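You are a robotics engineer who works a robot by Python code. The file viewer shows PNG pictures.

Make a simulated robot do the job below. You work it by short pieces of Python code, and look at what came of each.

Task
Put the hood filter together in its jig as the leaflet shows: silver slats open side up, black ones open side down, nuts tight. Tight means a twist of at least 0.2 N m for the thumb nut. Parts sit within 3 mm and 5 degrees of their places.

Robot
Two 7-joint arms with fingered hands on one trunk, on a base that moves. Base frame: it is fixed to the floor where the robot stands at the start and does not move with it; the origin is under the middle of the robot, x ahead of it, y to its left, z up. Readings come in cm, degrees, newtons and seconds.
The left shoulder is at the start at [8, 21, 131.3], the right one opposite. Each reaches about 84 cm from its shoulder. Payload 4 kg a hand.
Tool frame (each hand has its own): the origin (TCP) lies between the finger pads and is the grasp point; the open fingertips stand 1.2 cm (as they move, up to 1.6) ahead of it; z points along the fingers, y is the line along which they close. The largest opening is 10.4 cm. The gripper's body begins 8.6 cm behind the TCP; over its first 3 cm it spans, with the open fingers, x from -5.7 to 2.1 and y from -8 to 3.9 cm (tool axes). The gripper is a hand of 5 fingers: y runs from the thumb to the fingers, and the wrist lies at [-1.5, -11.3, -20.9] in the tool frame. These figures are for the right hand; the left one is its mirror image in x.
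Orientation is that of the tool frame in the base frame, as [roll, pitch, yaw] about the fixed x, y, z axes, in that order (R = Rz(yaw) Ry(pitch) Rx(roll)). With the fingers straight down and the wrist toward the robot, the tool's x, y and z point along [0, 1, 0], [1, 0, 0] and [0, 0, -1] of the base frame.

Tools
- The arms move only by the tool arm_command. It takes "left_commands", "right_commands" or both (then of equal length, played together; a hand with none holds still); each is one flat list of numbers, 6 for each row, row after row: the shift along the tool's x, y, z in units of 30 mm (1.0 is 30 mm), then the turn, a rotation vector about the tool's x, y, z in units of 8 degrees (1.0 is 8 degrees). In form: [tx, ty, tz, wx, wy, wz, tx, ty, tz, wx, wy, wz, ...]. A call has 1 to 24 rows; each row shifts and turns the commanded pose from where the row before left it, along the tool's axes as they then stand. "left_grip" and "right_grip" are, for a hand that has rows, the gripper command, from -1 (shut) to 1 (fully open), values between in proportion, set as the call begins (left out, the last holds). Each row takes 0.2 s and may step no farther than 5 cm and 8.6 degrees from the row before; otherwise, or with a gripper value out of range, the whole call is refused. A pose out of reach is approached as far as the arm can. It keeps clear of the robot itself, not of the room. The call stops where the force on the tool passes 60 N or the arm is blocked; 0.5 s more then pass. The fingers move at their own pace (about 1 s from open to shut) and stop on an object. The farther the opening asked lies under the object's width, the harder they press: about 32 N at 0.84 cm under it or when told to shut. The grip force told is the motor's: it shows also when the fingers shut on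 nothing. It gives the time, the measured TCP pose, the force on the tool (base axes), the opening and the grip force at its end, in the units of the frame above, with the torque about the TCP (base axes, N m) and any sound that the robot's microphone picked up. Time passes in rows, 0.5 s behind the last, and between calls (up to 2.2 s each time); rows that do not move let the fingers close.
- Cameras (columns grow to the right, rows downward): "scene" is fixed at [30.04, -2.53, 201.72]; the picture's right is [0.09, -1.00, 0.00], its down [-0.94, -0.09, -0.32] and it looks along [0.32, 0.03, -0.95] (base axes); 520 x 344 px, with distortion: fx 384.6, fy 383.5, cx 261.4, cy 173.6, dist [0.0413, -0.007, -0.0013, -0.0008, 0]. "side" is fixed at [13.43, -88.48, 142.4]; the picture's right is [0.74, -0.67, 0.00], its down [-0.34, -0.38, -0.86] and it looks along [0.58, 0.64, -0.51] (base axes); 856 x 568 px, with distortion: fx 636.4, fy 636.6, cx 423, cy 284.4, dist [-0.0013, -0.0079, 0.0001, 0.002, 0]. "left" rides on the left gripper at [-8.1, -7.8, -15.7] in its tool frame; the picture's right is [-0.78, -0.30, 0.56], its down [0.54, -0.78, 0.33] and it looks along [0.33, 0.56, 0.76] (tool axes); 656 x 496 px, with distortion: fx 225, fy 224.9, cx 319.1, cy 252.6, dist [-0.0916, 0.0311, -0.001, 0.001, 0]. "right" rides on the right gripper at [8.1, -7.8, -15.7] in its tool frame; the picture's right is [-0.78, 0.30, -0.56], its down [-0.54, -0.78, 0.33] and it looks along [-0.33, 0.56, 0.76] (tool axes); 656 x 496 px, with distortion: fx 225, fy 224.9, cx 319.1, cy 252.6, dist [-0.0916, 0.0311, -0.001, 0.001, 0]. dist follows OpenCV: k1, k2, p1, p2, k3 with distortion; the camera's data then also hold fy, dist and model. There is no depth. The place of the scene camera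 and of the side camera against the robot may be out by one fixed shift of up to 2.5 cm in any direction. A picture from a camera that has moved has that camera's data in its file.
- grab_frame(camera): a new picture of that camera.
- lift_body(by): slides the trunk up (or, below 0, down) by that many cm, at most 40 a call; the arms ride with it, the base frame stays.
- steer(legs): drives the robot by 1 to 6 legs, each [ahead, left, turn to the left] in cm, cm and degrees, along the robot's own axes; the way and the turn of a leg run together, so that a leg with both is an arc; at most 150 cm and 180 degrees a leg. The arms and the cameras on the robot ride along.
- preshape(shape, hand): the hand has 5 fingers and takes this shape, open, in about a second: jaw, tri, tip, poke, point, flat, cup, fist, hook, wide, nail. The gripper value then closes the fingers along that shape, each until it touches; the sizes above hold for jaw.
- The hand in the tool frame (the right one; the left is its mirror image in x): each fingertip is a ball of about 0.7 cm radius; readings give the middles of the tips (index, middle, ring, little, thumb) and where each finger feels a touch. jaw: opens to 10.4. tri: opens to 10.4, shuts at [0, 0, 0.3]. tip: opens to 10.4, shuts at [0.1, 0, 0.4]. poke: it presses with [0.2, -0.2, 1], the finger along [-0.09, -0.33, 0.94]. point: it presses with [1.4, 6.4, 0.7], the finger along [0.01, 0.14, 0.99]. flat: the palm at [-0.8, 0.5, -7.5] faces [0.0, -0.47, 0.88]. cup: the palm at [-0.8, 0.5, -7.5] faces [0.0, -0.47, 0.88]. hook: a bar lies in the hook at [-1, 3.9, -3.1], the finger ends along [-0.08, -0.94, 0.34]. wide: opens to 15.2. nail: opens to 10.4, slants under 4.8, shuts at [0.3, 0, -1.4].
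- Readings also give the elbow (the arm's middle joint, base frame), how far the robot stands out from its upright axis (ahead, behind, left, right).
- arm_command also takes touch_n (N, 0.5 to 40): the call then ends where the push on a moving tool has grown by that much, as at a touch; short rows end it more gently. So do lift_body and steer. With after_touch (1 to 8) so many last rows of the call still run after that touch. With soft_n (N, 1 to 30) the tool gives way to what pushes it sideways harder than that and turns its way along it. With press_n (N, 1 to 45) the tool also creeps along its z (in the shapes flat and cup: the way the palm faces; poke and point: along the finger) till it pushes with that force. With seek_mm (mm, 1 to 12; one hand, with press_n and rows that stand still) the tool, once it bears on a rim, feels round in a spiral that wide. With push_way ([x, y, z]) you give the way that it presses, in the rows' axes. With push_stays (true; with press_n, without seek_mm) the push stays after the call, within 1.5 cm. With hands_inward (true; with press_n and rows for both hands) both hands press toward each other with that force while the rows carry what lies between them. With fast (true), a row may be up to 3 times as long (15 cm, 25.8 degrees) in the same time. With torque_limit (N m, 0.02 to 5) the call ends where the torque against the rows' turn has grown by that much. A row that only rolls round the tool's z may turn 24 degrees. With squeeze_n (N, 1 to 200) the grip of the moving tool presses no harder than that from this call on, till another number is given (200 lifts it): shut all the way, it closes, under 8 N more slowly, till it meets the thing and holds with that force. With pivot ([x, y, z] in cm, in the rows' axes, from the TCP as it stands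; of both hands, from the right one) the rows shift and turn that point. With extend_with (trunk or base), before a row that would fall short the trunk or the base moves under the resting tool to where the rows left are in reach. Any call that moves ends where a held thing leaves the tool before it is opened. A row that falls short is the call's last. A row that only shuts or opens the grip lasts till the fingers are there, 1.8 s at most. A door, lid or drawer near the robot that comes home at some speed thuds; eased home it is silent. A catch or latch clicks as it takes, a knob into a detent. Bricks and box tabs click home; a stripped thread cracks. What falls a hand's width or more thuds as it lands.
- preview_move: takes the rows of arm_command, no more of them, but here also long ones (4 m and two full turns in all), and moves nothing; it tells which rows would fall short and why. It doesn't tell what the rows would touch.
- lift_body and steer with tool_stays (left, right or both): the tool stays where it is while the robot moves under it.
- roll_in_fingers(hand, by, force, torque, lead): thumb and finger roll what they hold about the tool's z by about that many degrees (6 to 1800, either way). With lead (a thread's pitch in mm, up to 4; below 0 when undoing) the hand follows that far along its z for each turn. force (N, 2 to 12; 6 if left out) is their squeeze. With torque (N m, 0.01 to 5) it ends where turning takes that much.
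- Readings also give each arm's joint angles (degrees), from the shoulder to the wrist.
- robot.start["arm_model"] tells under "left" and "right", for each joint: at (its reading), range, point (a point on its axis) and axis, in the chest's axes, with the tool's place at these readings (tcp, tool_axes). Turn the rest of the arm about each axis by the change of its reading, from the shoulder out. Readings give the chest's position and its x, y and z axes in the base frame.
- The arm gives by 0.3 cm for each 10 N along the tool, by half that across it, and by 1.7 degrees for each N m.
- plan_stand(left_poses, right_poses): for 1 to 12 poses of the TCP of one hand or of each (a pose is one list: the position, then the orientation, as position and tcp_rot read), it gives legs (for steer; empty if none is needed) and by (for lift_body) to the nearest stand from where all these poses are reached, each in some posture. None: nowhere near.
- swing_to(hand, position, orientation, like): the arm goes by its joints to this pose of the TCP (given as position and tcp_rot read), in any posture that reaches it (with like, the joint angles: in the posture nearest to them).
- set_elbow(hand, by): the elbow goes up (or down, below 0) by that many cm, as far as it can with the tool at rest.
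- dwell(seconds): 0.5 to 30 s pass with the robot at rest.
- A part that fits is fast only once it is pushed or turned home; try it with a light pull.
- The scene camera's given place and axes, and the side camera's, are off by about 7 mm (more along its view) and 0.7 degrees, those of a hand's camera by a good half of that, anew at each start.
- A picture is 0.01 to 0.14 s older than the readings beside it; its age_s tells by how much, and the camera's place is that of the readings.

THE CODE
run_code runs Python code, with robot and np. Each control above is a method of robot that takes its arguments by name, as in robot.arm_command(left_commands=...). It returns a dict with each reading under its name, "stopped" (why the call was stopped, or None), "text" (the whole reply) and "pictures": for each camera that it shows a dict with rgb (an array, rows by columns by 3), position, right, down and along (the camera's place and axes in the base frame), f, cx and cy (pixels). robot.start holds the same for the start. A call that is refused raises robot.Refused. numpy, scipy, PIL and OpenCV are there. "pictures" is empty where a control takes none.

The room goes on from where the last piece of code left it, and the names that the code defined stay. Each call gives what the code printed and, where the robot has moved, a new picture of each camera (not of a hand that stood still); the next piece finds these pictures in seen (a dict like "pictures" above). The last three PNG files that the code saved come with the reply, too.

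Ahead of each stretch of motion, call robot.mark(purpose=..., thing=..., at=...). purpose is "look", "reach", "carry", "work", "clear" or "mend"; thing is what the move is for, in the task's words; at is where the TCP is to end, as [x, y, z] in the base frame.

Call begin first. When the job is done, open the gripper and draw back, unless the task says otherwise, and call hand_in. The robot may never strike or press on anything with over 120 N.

Request:
begin()

```text
The code runs in /workdir/runs/start0.
t: 0.0
left_position: [46.23, 49.63, 108.26]
left_tcp_rot: [-180.0, 0.1, 90.1]
left_wrist_force: [-0.5, -0.1, -0.8]
left_wrist_torque: [-0.01, -0.02, -0.02]
left_grip_width: 10.37
left_gripper_force: 0.0
left_shape: jaw
left_fingertips: [[-0.57, 5.78, 0.25], [1.18, 5.94, 0.44], [2.74, 5.99, -0.03], [4.27, 5.72, -1.92], [-0.02, -5.88, 0.26]]
left_joint angles: [73.3, 49.0, -37.2, 88.5, 49.0, -91.2, -20.2]
left_elbow: [13.24, 42.08, 110.44]
right_position: [38.22, -24.65, 107.71]
right_tcp_rot: [-179.9, -0.1, 90.0]
right_wrist_force: [-0.2, 0.3, -0.6]
right_wrist_torque: [-0.01, -0.01, 0.01]
right_grip_width: 10.35
right_gripper_force: 0.1
right_shape: jaw
right_fingertips: [[0.58, 5.8, 0.37], [-1.11, 5.91, 0.4], [-2.85, 5.91, 0.03], [-4.26, 5.74, -1.94], [-0.06, -5.88, 0.15]]
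right_joint angles: [-14.4, 18.0, 33.0, 134.1, 2.7, -114.3, -18.5]
right_elbow: [15.21, -18.24, 102.37]
trunk travel left (down, up): [-68.8, 15.2]
robot x, y, heading: [-0.03, 0.13, 0.2]
stands out: [53.9, 27.0, 55.8, 31.0]
chest position: [0.26, 0.22, 131.26]
chest axes: [[1.0, 0.0, -0.0019], [0.0, 1.0, -0.001], [0.0019, 0.001, 1.0]]
at 0 s; pictures: scene, right, left, side
```

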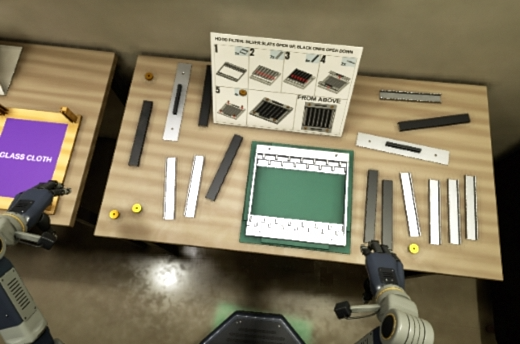

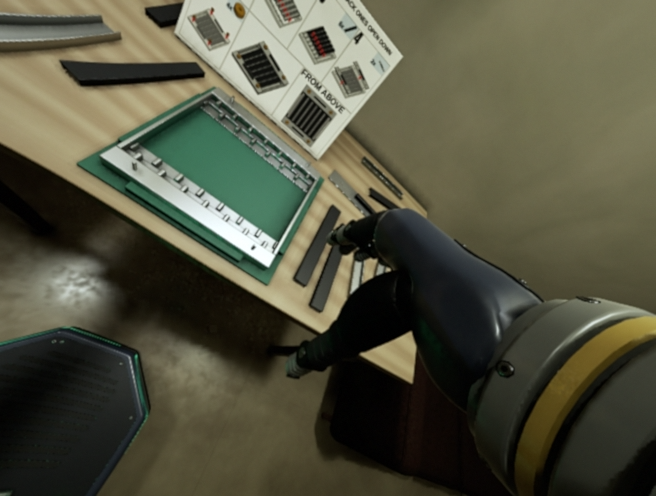

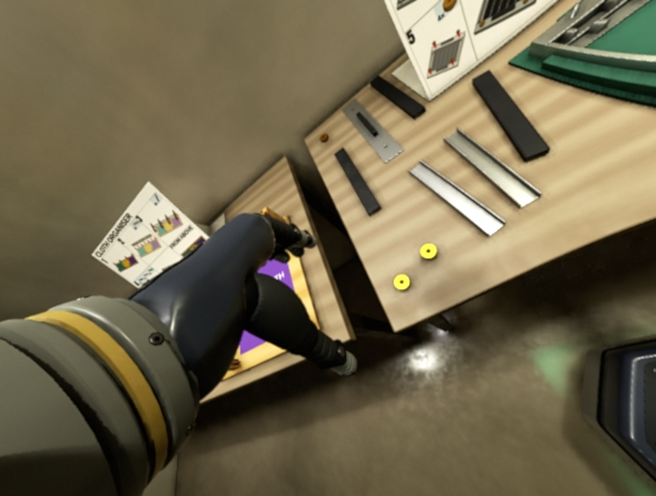

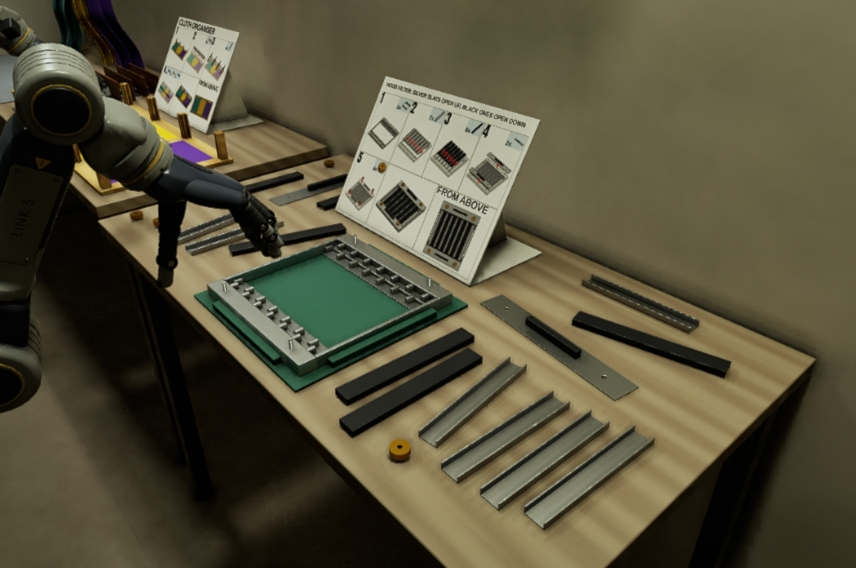

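```python
import numpy as np, cv2, os
from PIL import Image
print(robot.start.keys())
P=robot.start['pictures']
for k,v in P.items():
    print(k,{a:(b if a!='rgb' else b.shape) for a,b in v.items()})
def crop(img,box,s,name):
    x0,y0,x1,y1=box
    im=cv2.resize(img[y0:y1,x0:x1],None,fx=s,fy=s,interpolation=cv2.INTER_CUBIC)
    Image.fromarray(im).save(name)
crop(P['side']['rgb'],(325,65,555,295),5,'a.png')
crop(P['scene']['rgb'],(200,25,370,145),7,'b.png')
crop(P['right']['rgb'],(160,0,420,170),5,'c.png')
print(robot.start['arm_model'])
print(os.listdir('.'))
```

```text
dict_keys(['stopped', 'text', 't', 'left_position', 'left_tcp_rot', 'left_wrist_force', 'left_wrist_torque', 'left_grip_width', 'left_gripper_force', 'left_shape', 'left_fingertips', 'left_joint angles', 'left_elbow', 'right_position', 'right_tcp_rot', 'right_wrist_force', 'right_wrist_torque', 'right_grip_width', 'right_gripper_force', 'right_shape', 'right_fingertips', 'right_joint angles', 'right_elbow', 'trunk travel left (down, up)', 'robot x, y, heading', 'stands out', 'chest position', 'chest axes', 'pictures', 'arm_model'])
scene {'position': array([ 30.04,  -2.53, 201.72]), 'right': array([ 0.0903, -0.9959,  0.    ]), 'down': array([-0.9433, -0.0855, -0.3208]), 'along': array([ 0.3195,  0.029 , -0.9471]), 'f': 384.6, 'cx': 261.4, 'cy': 173.6, 'fy': 383.5, 'dist': array([ 0.0413, -0.007 , -0.0013, -0.0008,  0.    ]), 'model': 'radial', 'age_s': 0.077, 'rgb': (344, 520, 3)}
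right {'position': array([ 30.46, -16.56, 123.62]), 'right': array([ 0.2964, -0.7759,  0.5569]), 'down': array([-0.7783, -0.5342, -0.33  ]), 'along': array([ 0.5537, -0.3356, -0.7622]), 'f': 225.0, 'cx': 319.1, 'cy': 252.6, 'fy': 224.9, 'dist': array([-0.0916,  0.0311, -0.001 ,  0.001 ,  0.    ]), 'model': 'radial', 'age_s': 0.074, 'rgb': (496, 656, 3)}
left {'position': array([ 38.44,  41.54, 123.84]), 'right': array([-0.2978, -0.7767, -0.5551]), 'down': array([-0.7765,  0.5353, -0.3323]), 'along': array([ 0.5553,  0.3321, -0.7626]), 'f': 225.0, 'cx': 319.1, 'cy': 252.6, 'fy': 224.9, 'dist': array([-0.0916,  0.0311, -0.001 ,  0.001 ,  0.    ]), 'model': 'radial', 'age_s': 0.09, 'rgb': (496, 656, 3)}
side {'position': array([ 13.43, -88.48, 142.4 ]), 'right': array([ 0.7398, -0.6728,  0.    ]), 'down': array([-0.3449, -0.3792, -0.8587]), 'along': array([ 0.5777,  0.6352, -0.5126]), 'f': 636.4, 'cx': 423.0, 'cy': 284.4, 'fy': 636.6, 'dist': array([-0.0013, -0.0079,  0.0001,  0.002 ,  0.    ]), 'model': 'radial', 'age_s': 0.09, 'rgb': (568, 856, 3)}
{'left': {'at': [73.29, 48.97, -37.25, 88.46, 49.04, -91.25, -20.24], 'range': [[-107.0, 107.0], [-66.0, 124.0], [-147.0, 147.0], [2.0, 147.0], [-164.0, 164.0], [-115.0, 115.0], [-172.0, 172.0]], 'point': [[7.74, 20.86, 7.04], [7.75, 20.87, 0.04], [9.72, 27.38, -5.85], [12.84, 41.91, -20.82], [19.49, 43.8, -13.87], [34.48, 50.84, -1.95], [38.71, 50.84, -7.53]], 'axis': [[-0.0019, -0.001, 1.0], [0.9577, -0.2876, 0.0015], [-0.2182, -0.7231, 0.6554], [0.649, -0.6091, -0.4559], [-0.7344, -0.3451, -0.5844], [0.2755, -0.9385, 0.208], [-0.6041, -0.0007, 0.7969]], 'slides': [False, False, False, False, False, False, False], 'tcp': [45.88, 49.36, -22.84], 'tool_axes': [[0.0002, 1.0, 0.001], [1.0, -0.0002, 0.0029], [0.0029, 0.001, -1.0]]},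 'right': {'at': [-14.4, 18.04, 32.97, 134.15, 2.66, -114.28, -18.48], 'range': [[-107.0, 107.0], [-66.0, 124.0], [-147.0, 147.0], [2.0, 147.0], [-164.0, 164.0], [-115.0, 115.0], [-172.0, 172.0]], 'point': [[7.74, -21.14, 7.0], [7.75, -21.13, 0.0], [10.47, -20.43, -8.55], [14.99, -18.13, -29.03], [17.53, -20.57, -19.87], [26.52, -26.5, -2.55], [30.75, -26.49, -8.13]], 'axis': [[0.0019, 0.001, -1.0], [0.2488, -0.9686, -0.0005], [0.3017, 0.078, -0.9502], [-0.2922, -0.9411, -0.17], [0.441, -0.2903, 0.8492], [-0.2525, -0.9481, -0.193], [0.6037, 0.0015, -0.7972]], 'slides': [False, False, False, False, False, False, False], 'tcp': [37.92, -24.96, -23.44], 'tool_axes': [[-0.0002, 1.0, 0.0018], [1.0, 0.0002, 0.0023], [0.0023, 0.0018, -1.0]]}}
['now.json', '.link', '.new', 'a.png', '.mark', 'c.png', '.shown', 'printed.txt', 'pics', 'b.png']
at 0 s; pictures: a.png, b.png, c.png
```

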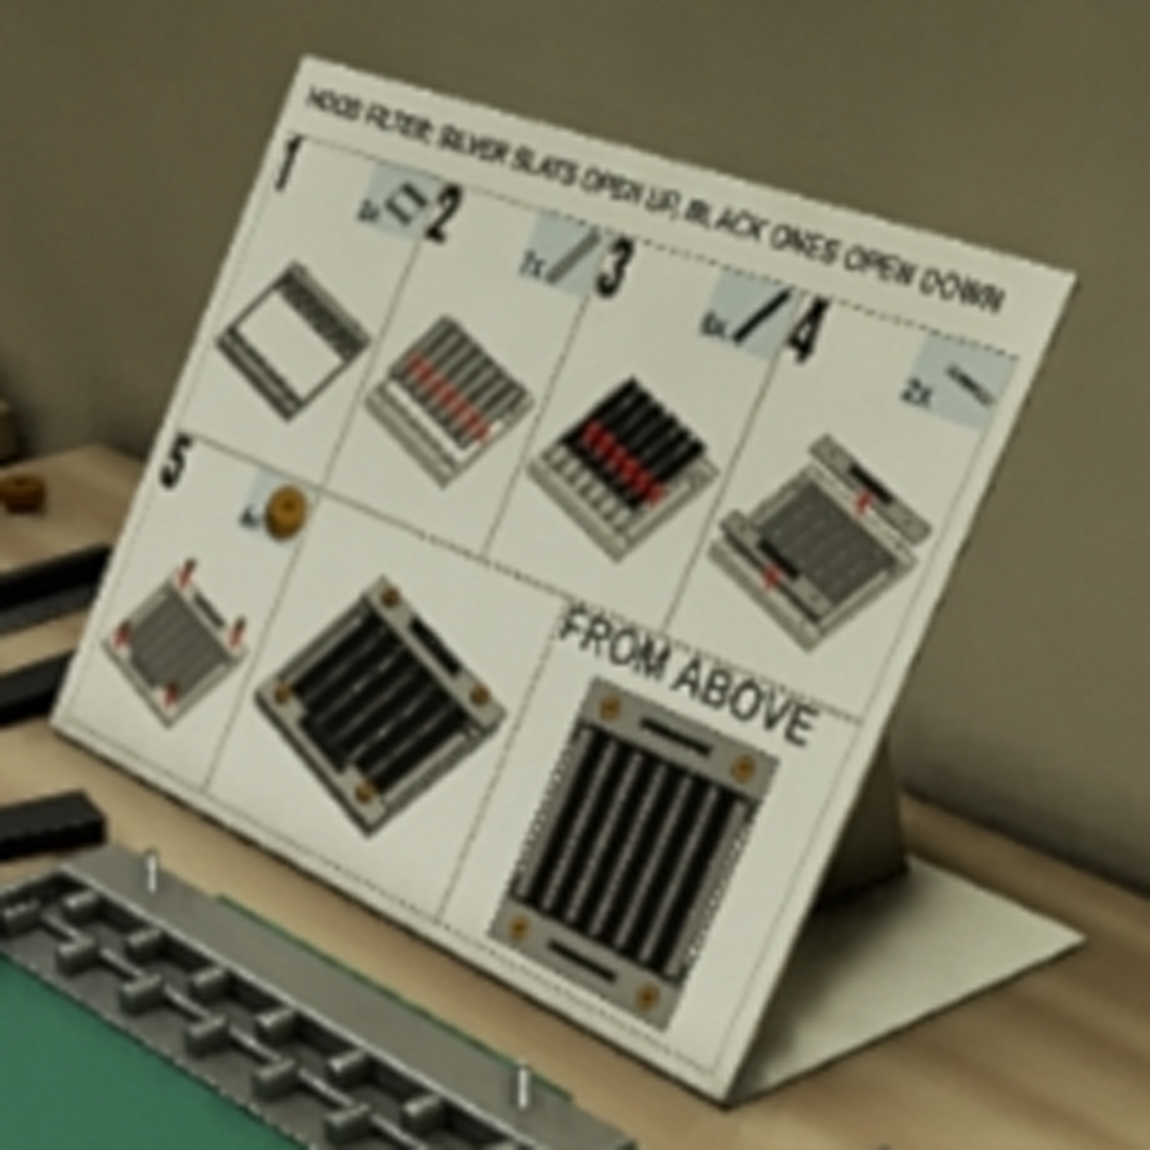

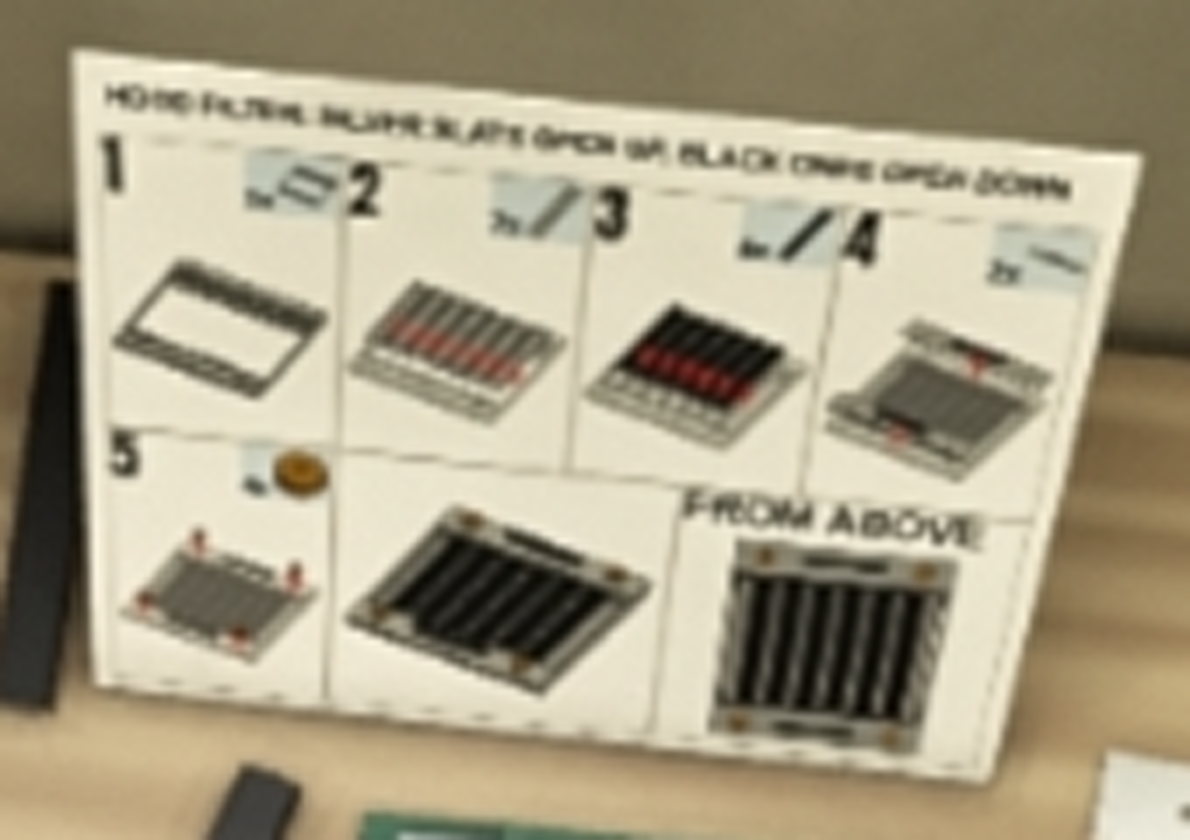

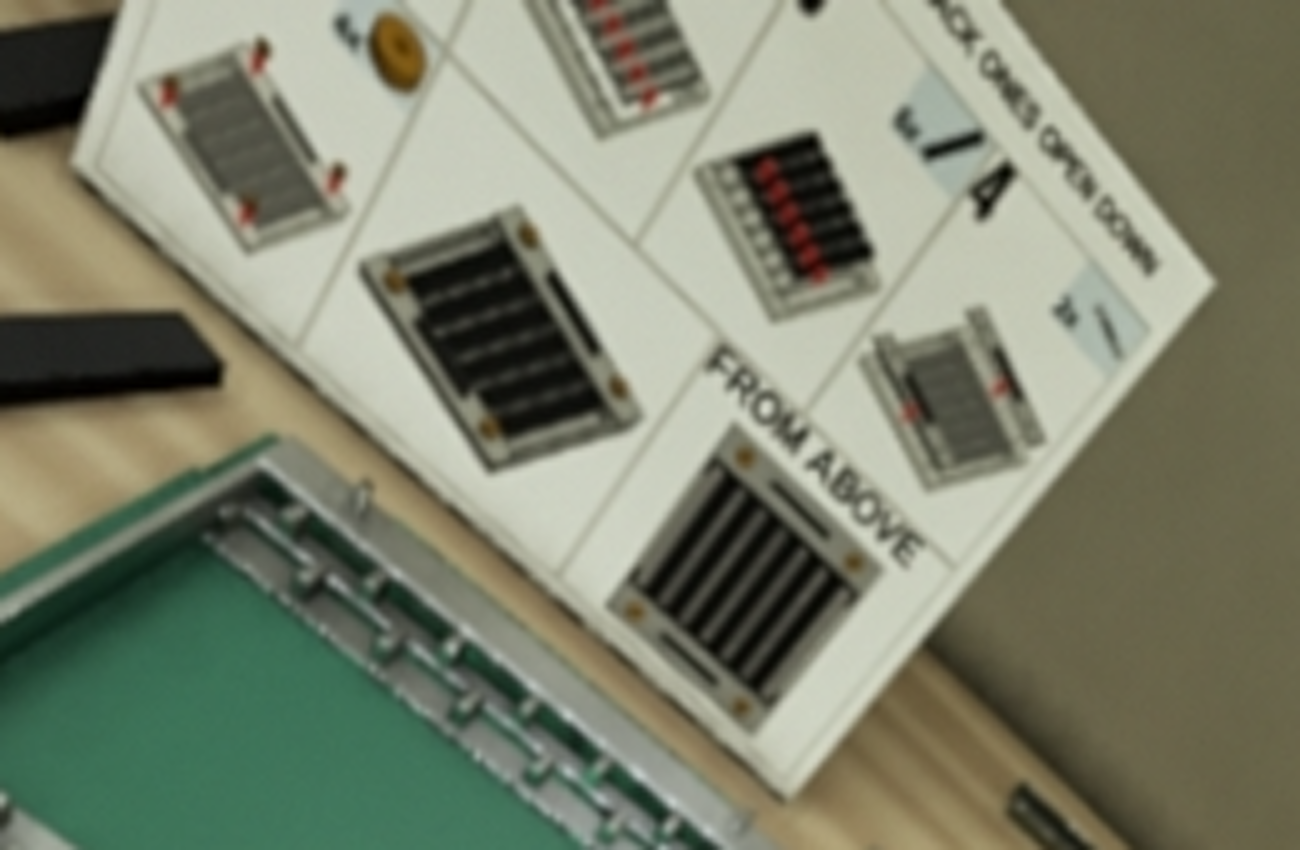

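```python
def avg(cam,n=6):
    fr=[robot.grab_frame(camera=cam) for i in range(n)]
    p=dict(fr[-1]['pictures'][cam])
    p['rgb']=np.mean([f['pictures'][cam]['rgb'].astype(float) for f in fr],0).round().astype(np.uint8)
    return p
S0={c:avg(c,8) for c in ['scene','side','left','right']}
crop(S0['side']['rgb'],(185,220,480,400),5,'a.png')
crop(S0['scene']['rgb'],(230,130,365,262),8,'b.png')
crop(S0['right']['rgb'],(70,75,345,295),5,'c.png')
```

```text
at 0 s; pictures: a.png, b.png, c.png
```

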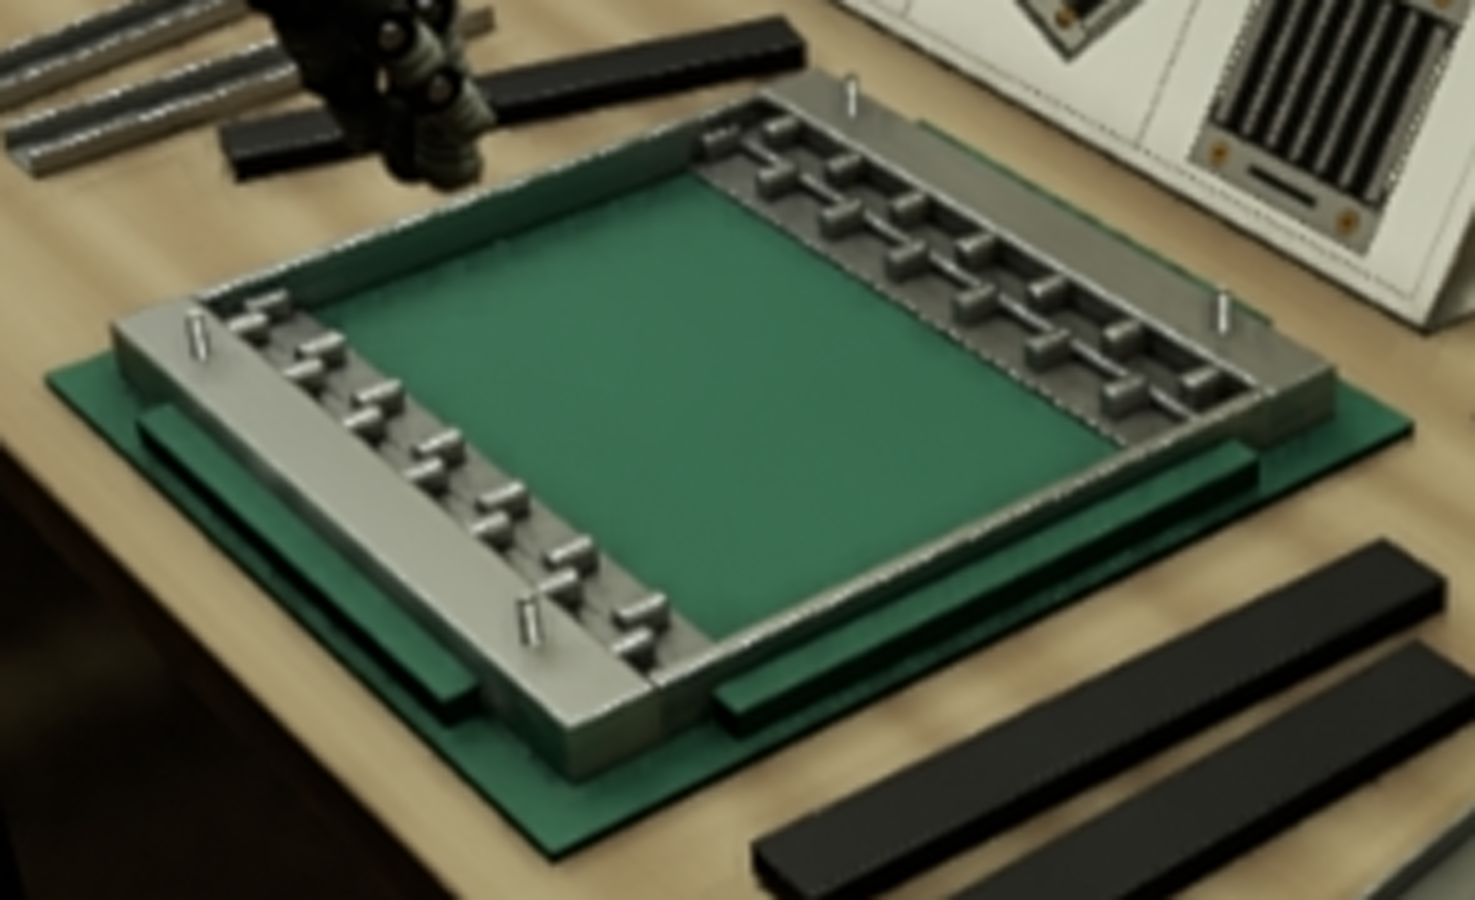

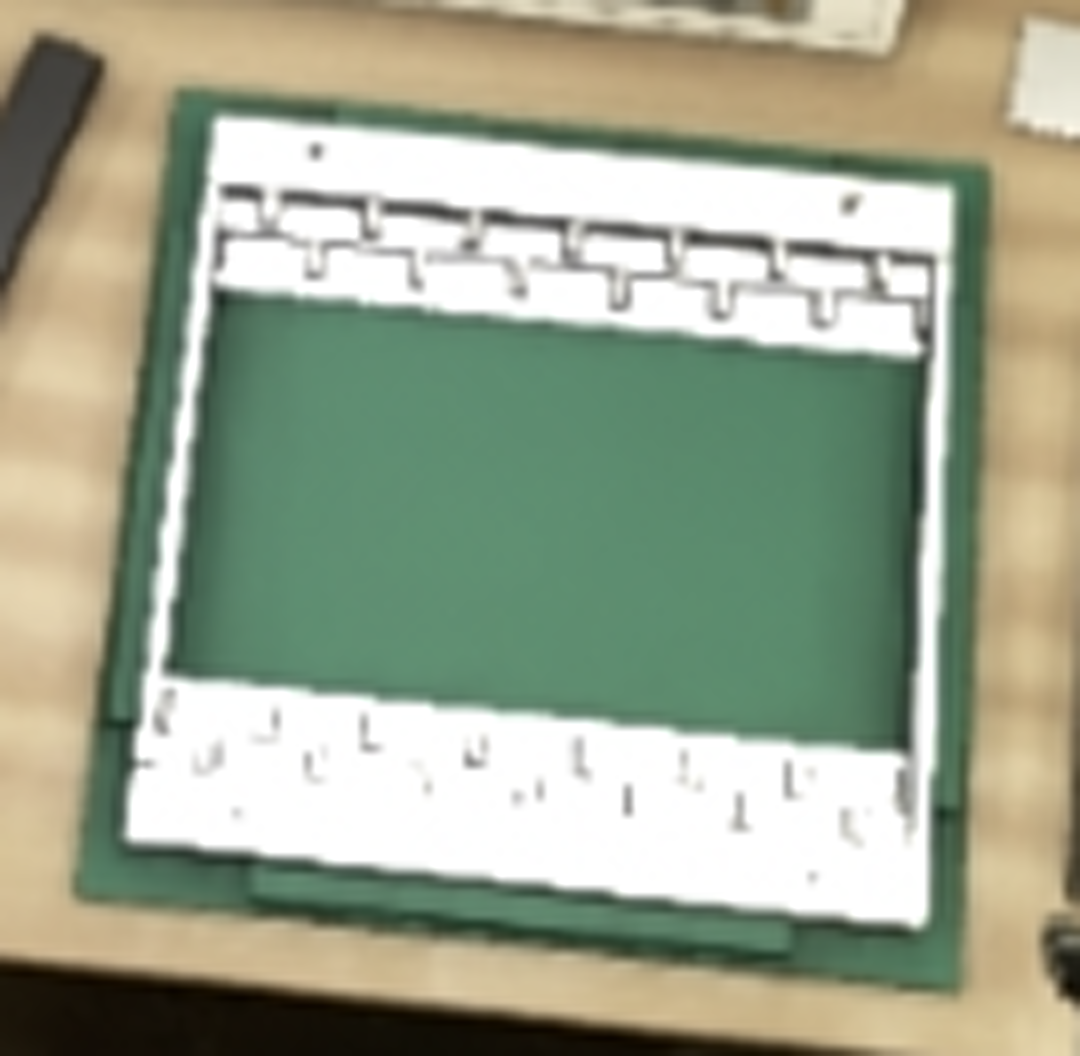

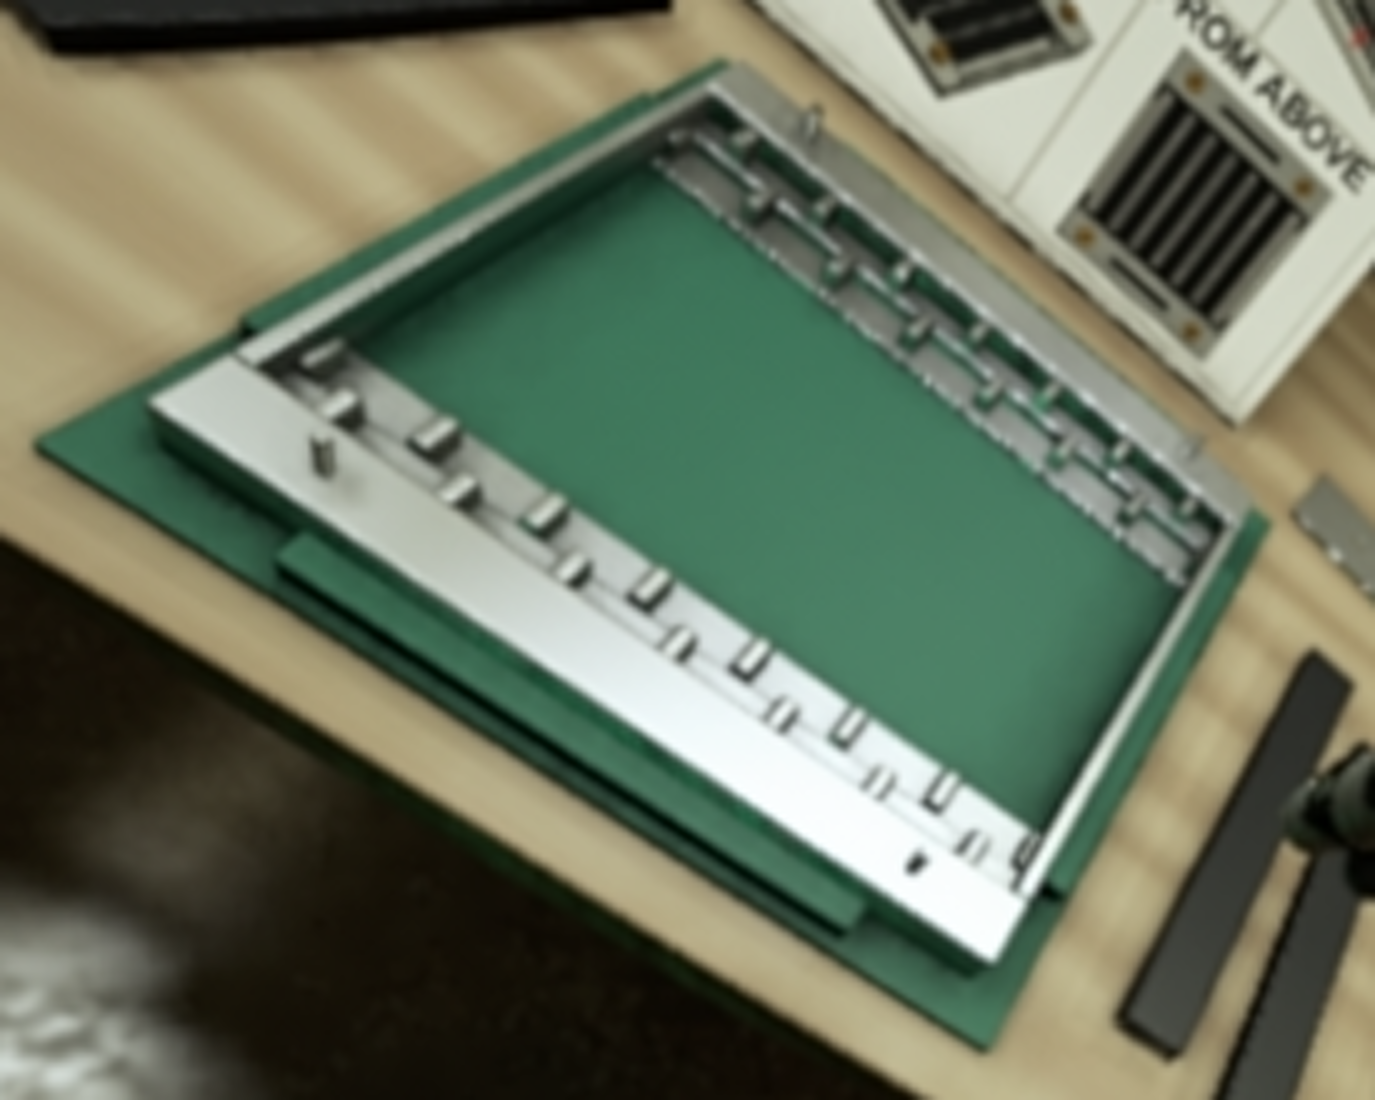

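```python
crop(S0['side']['rgb'],(470,260,750,410),5,'a.png')
crop(S0['side']['rgb'],(325,315,665,540),4,'b.png')
crop(S0['left']['rgb'],(300,55,570,300),5,'c.png')
```

```text
at 0 s; pictures: a.png, b.png, c.png
```

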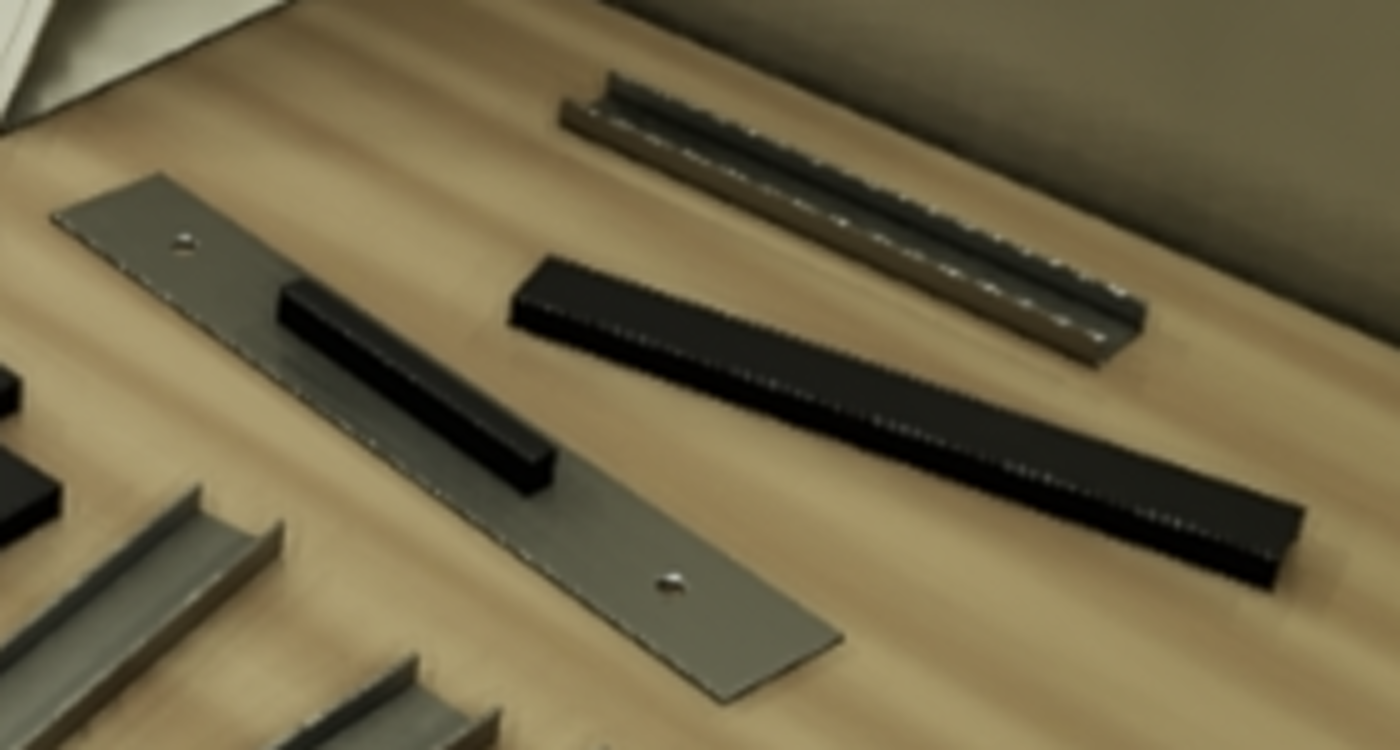

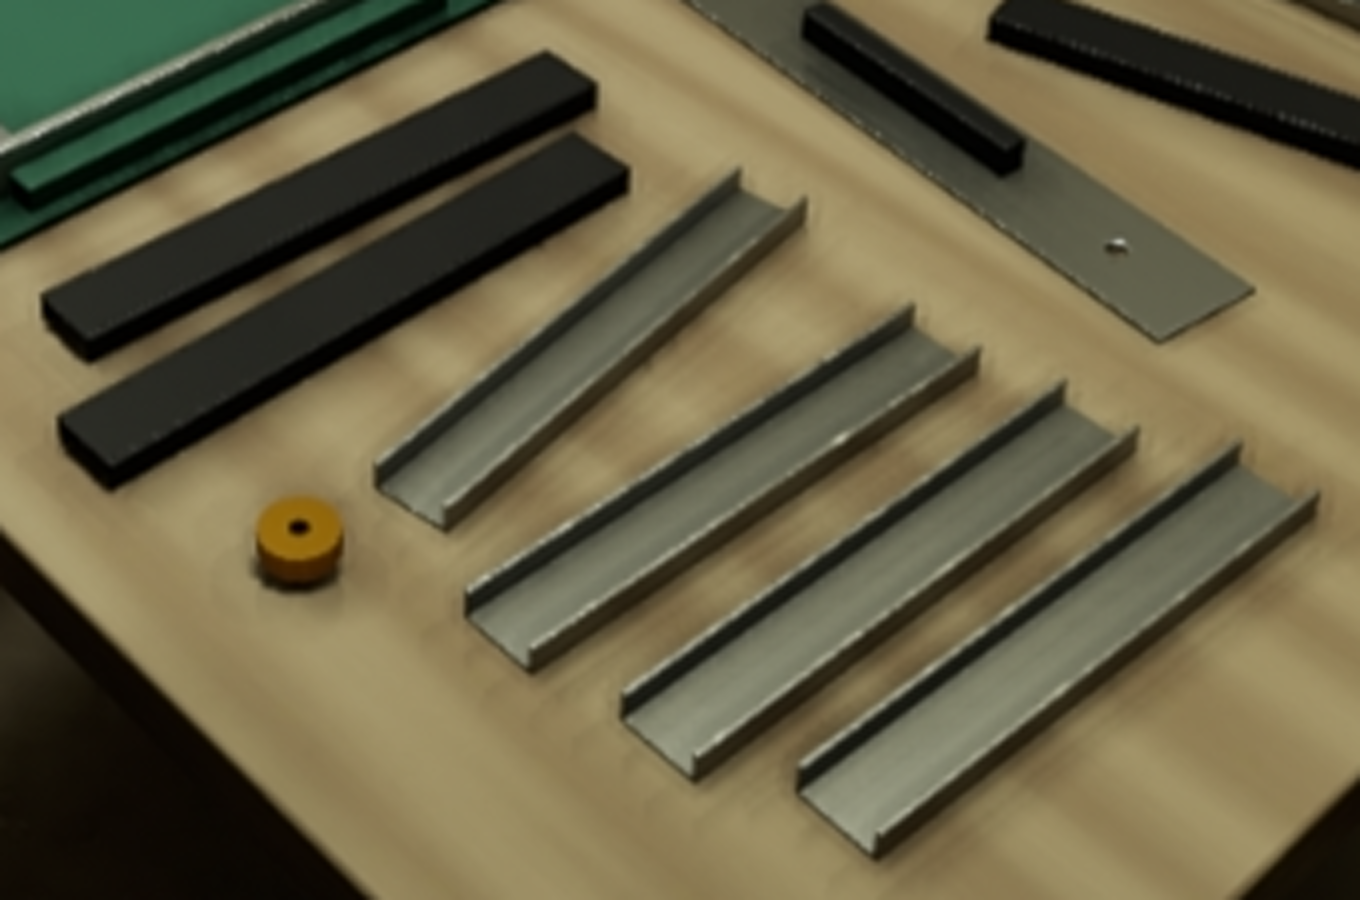

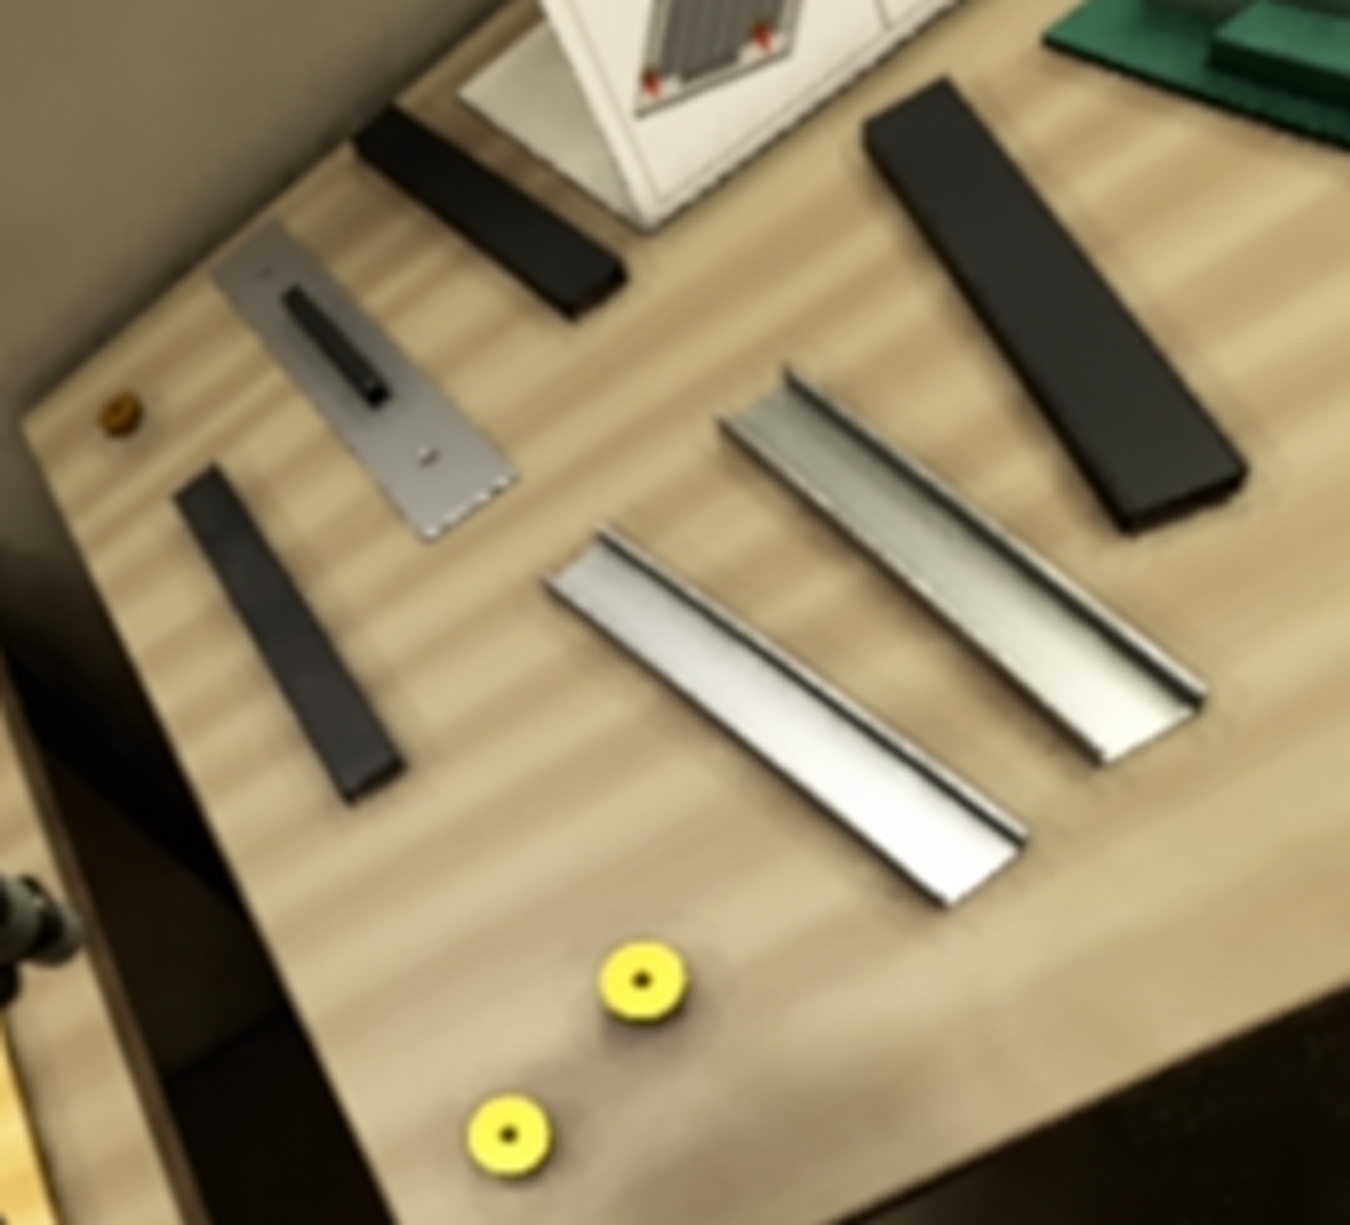

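```python
crop(S0['scene']['rgb'],(90,50,260,240),6,'a.png')
crop(S0['scene']['rgb'],(345,75,505,275),6,'b.png')
crop(S0['side']['rgb'],(110,145,360,275),6,'c.png')
```

```text
at 0 s; pictures: a.png, b.png, c.png
```

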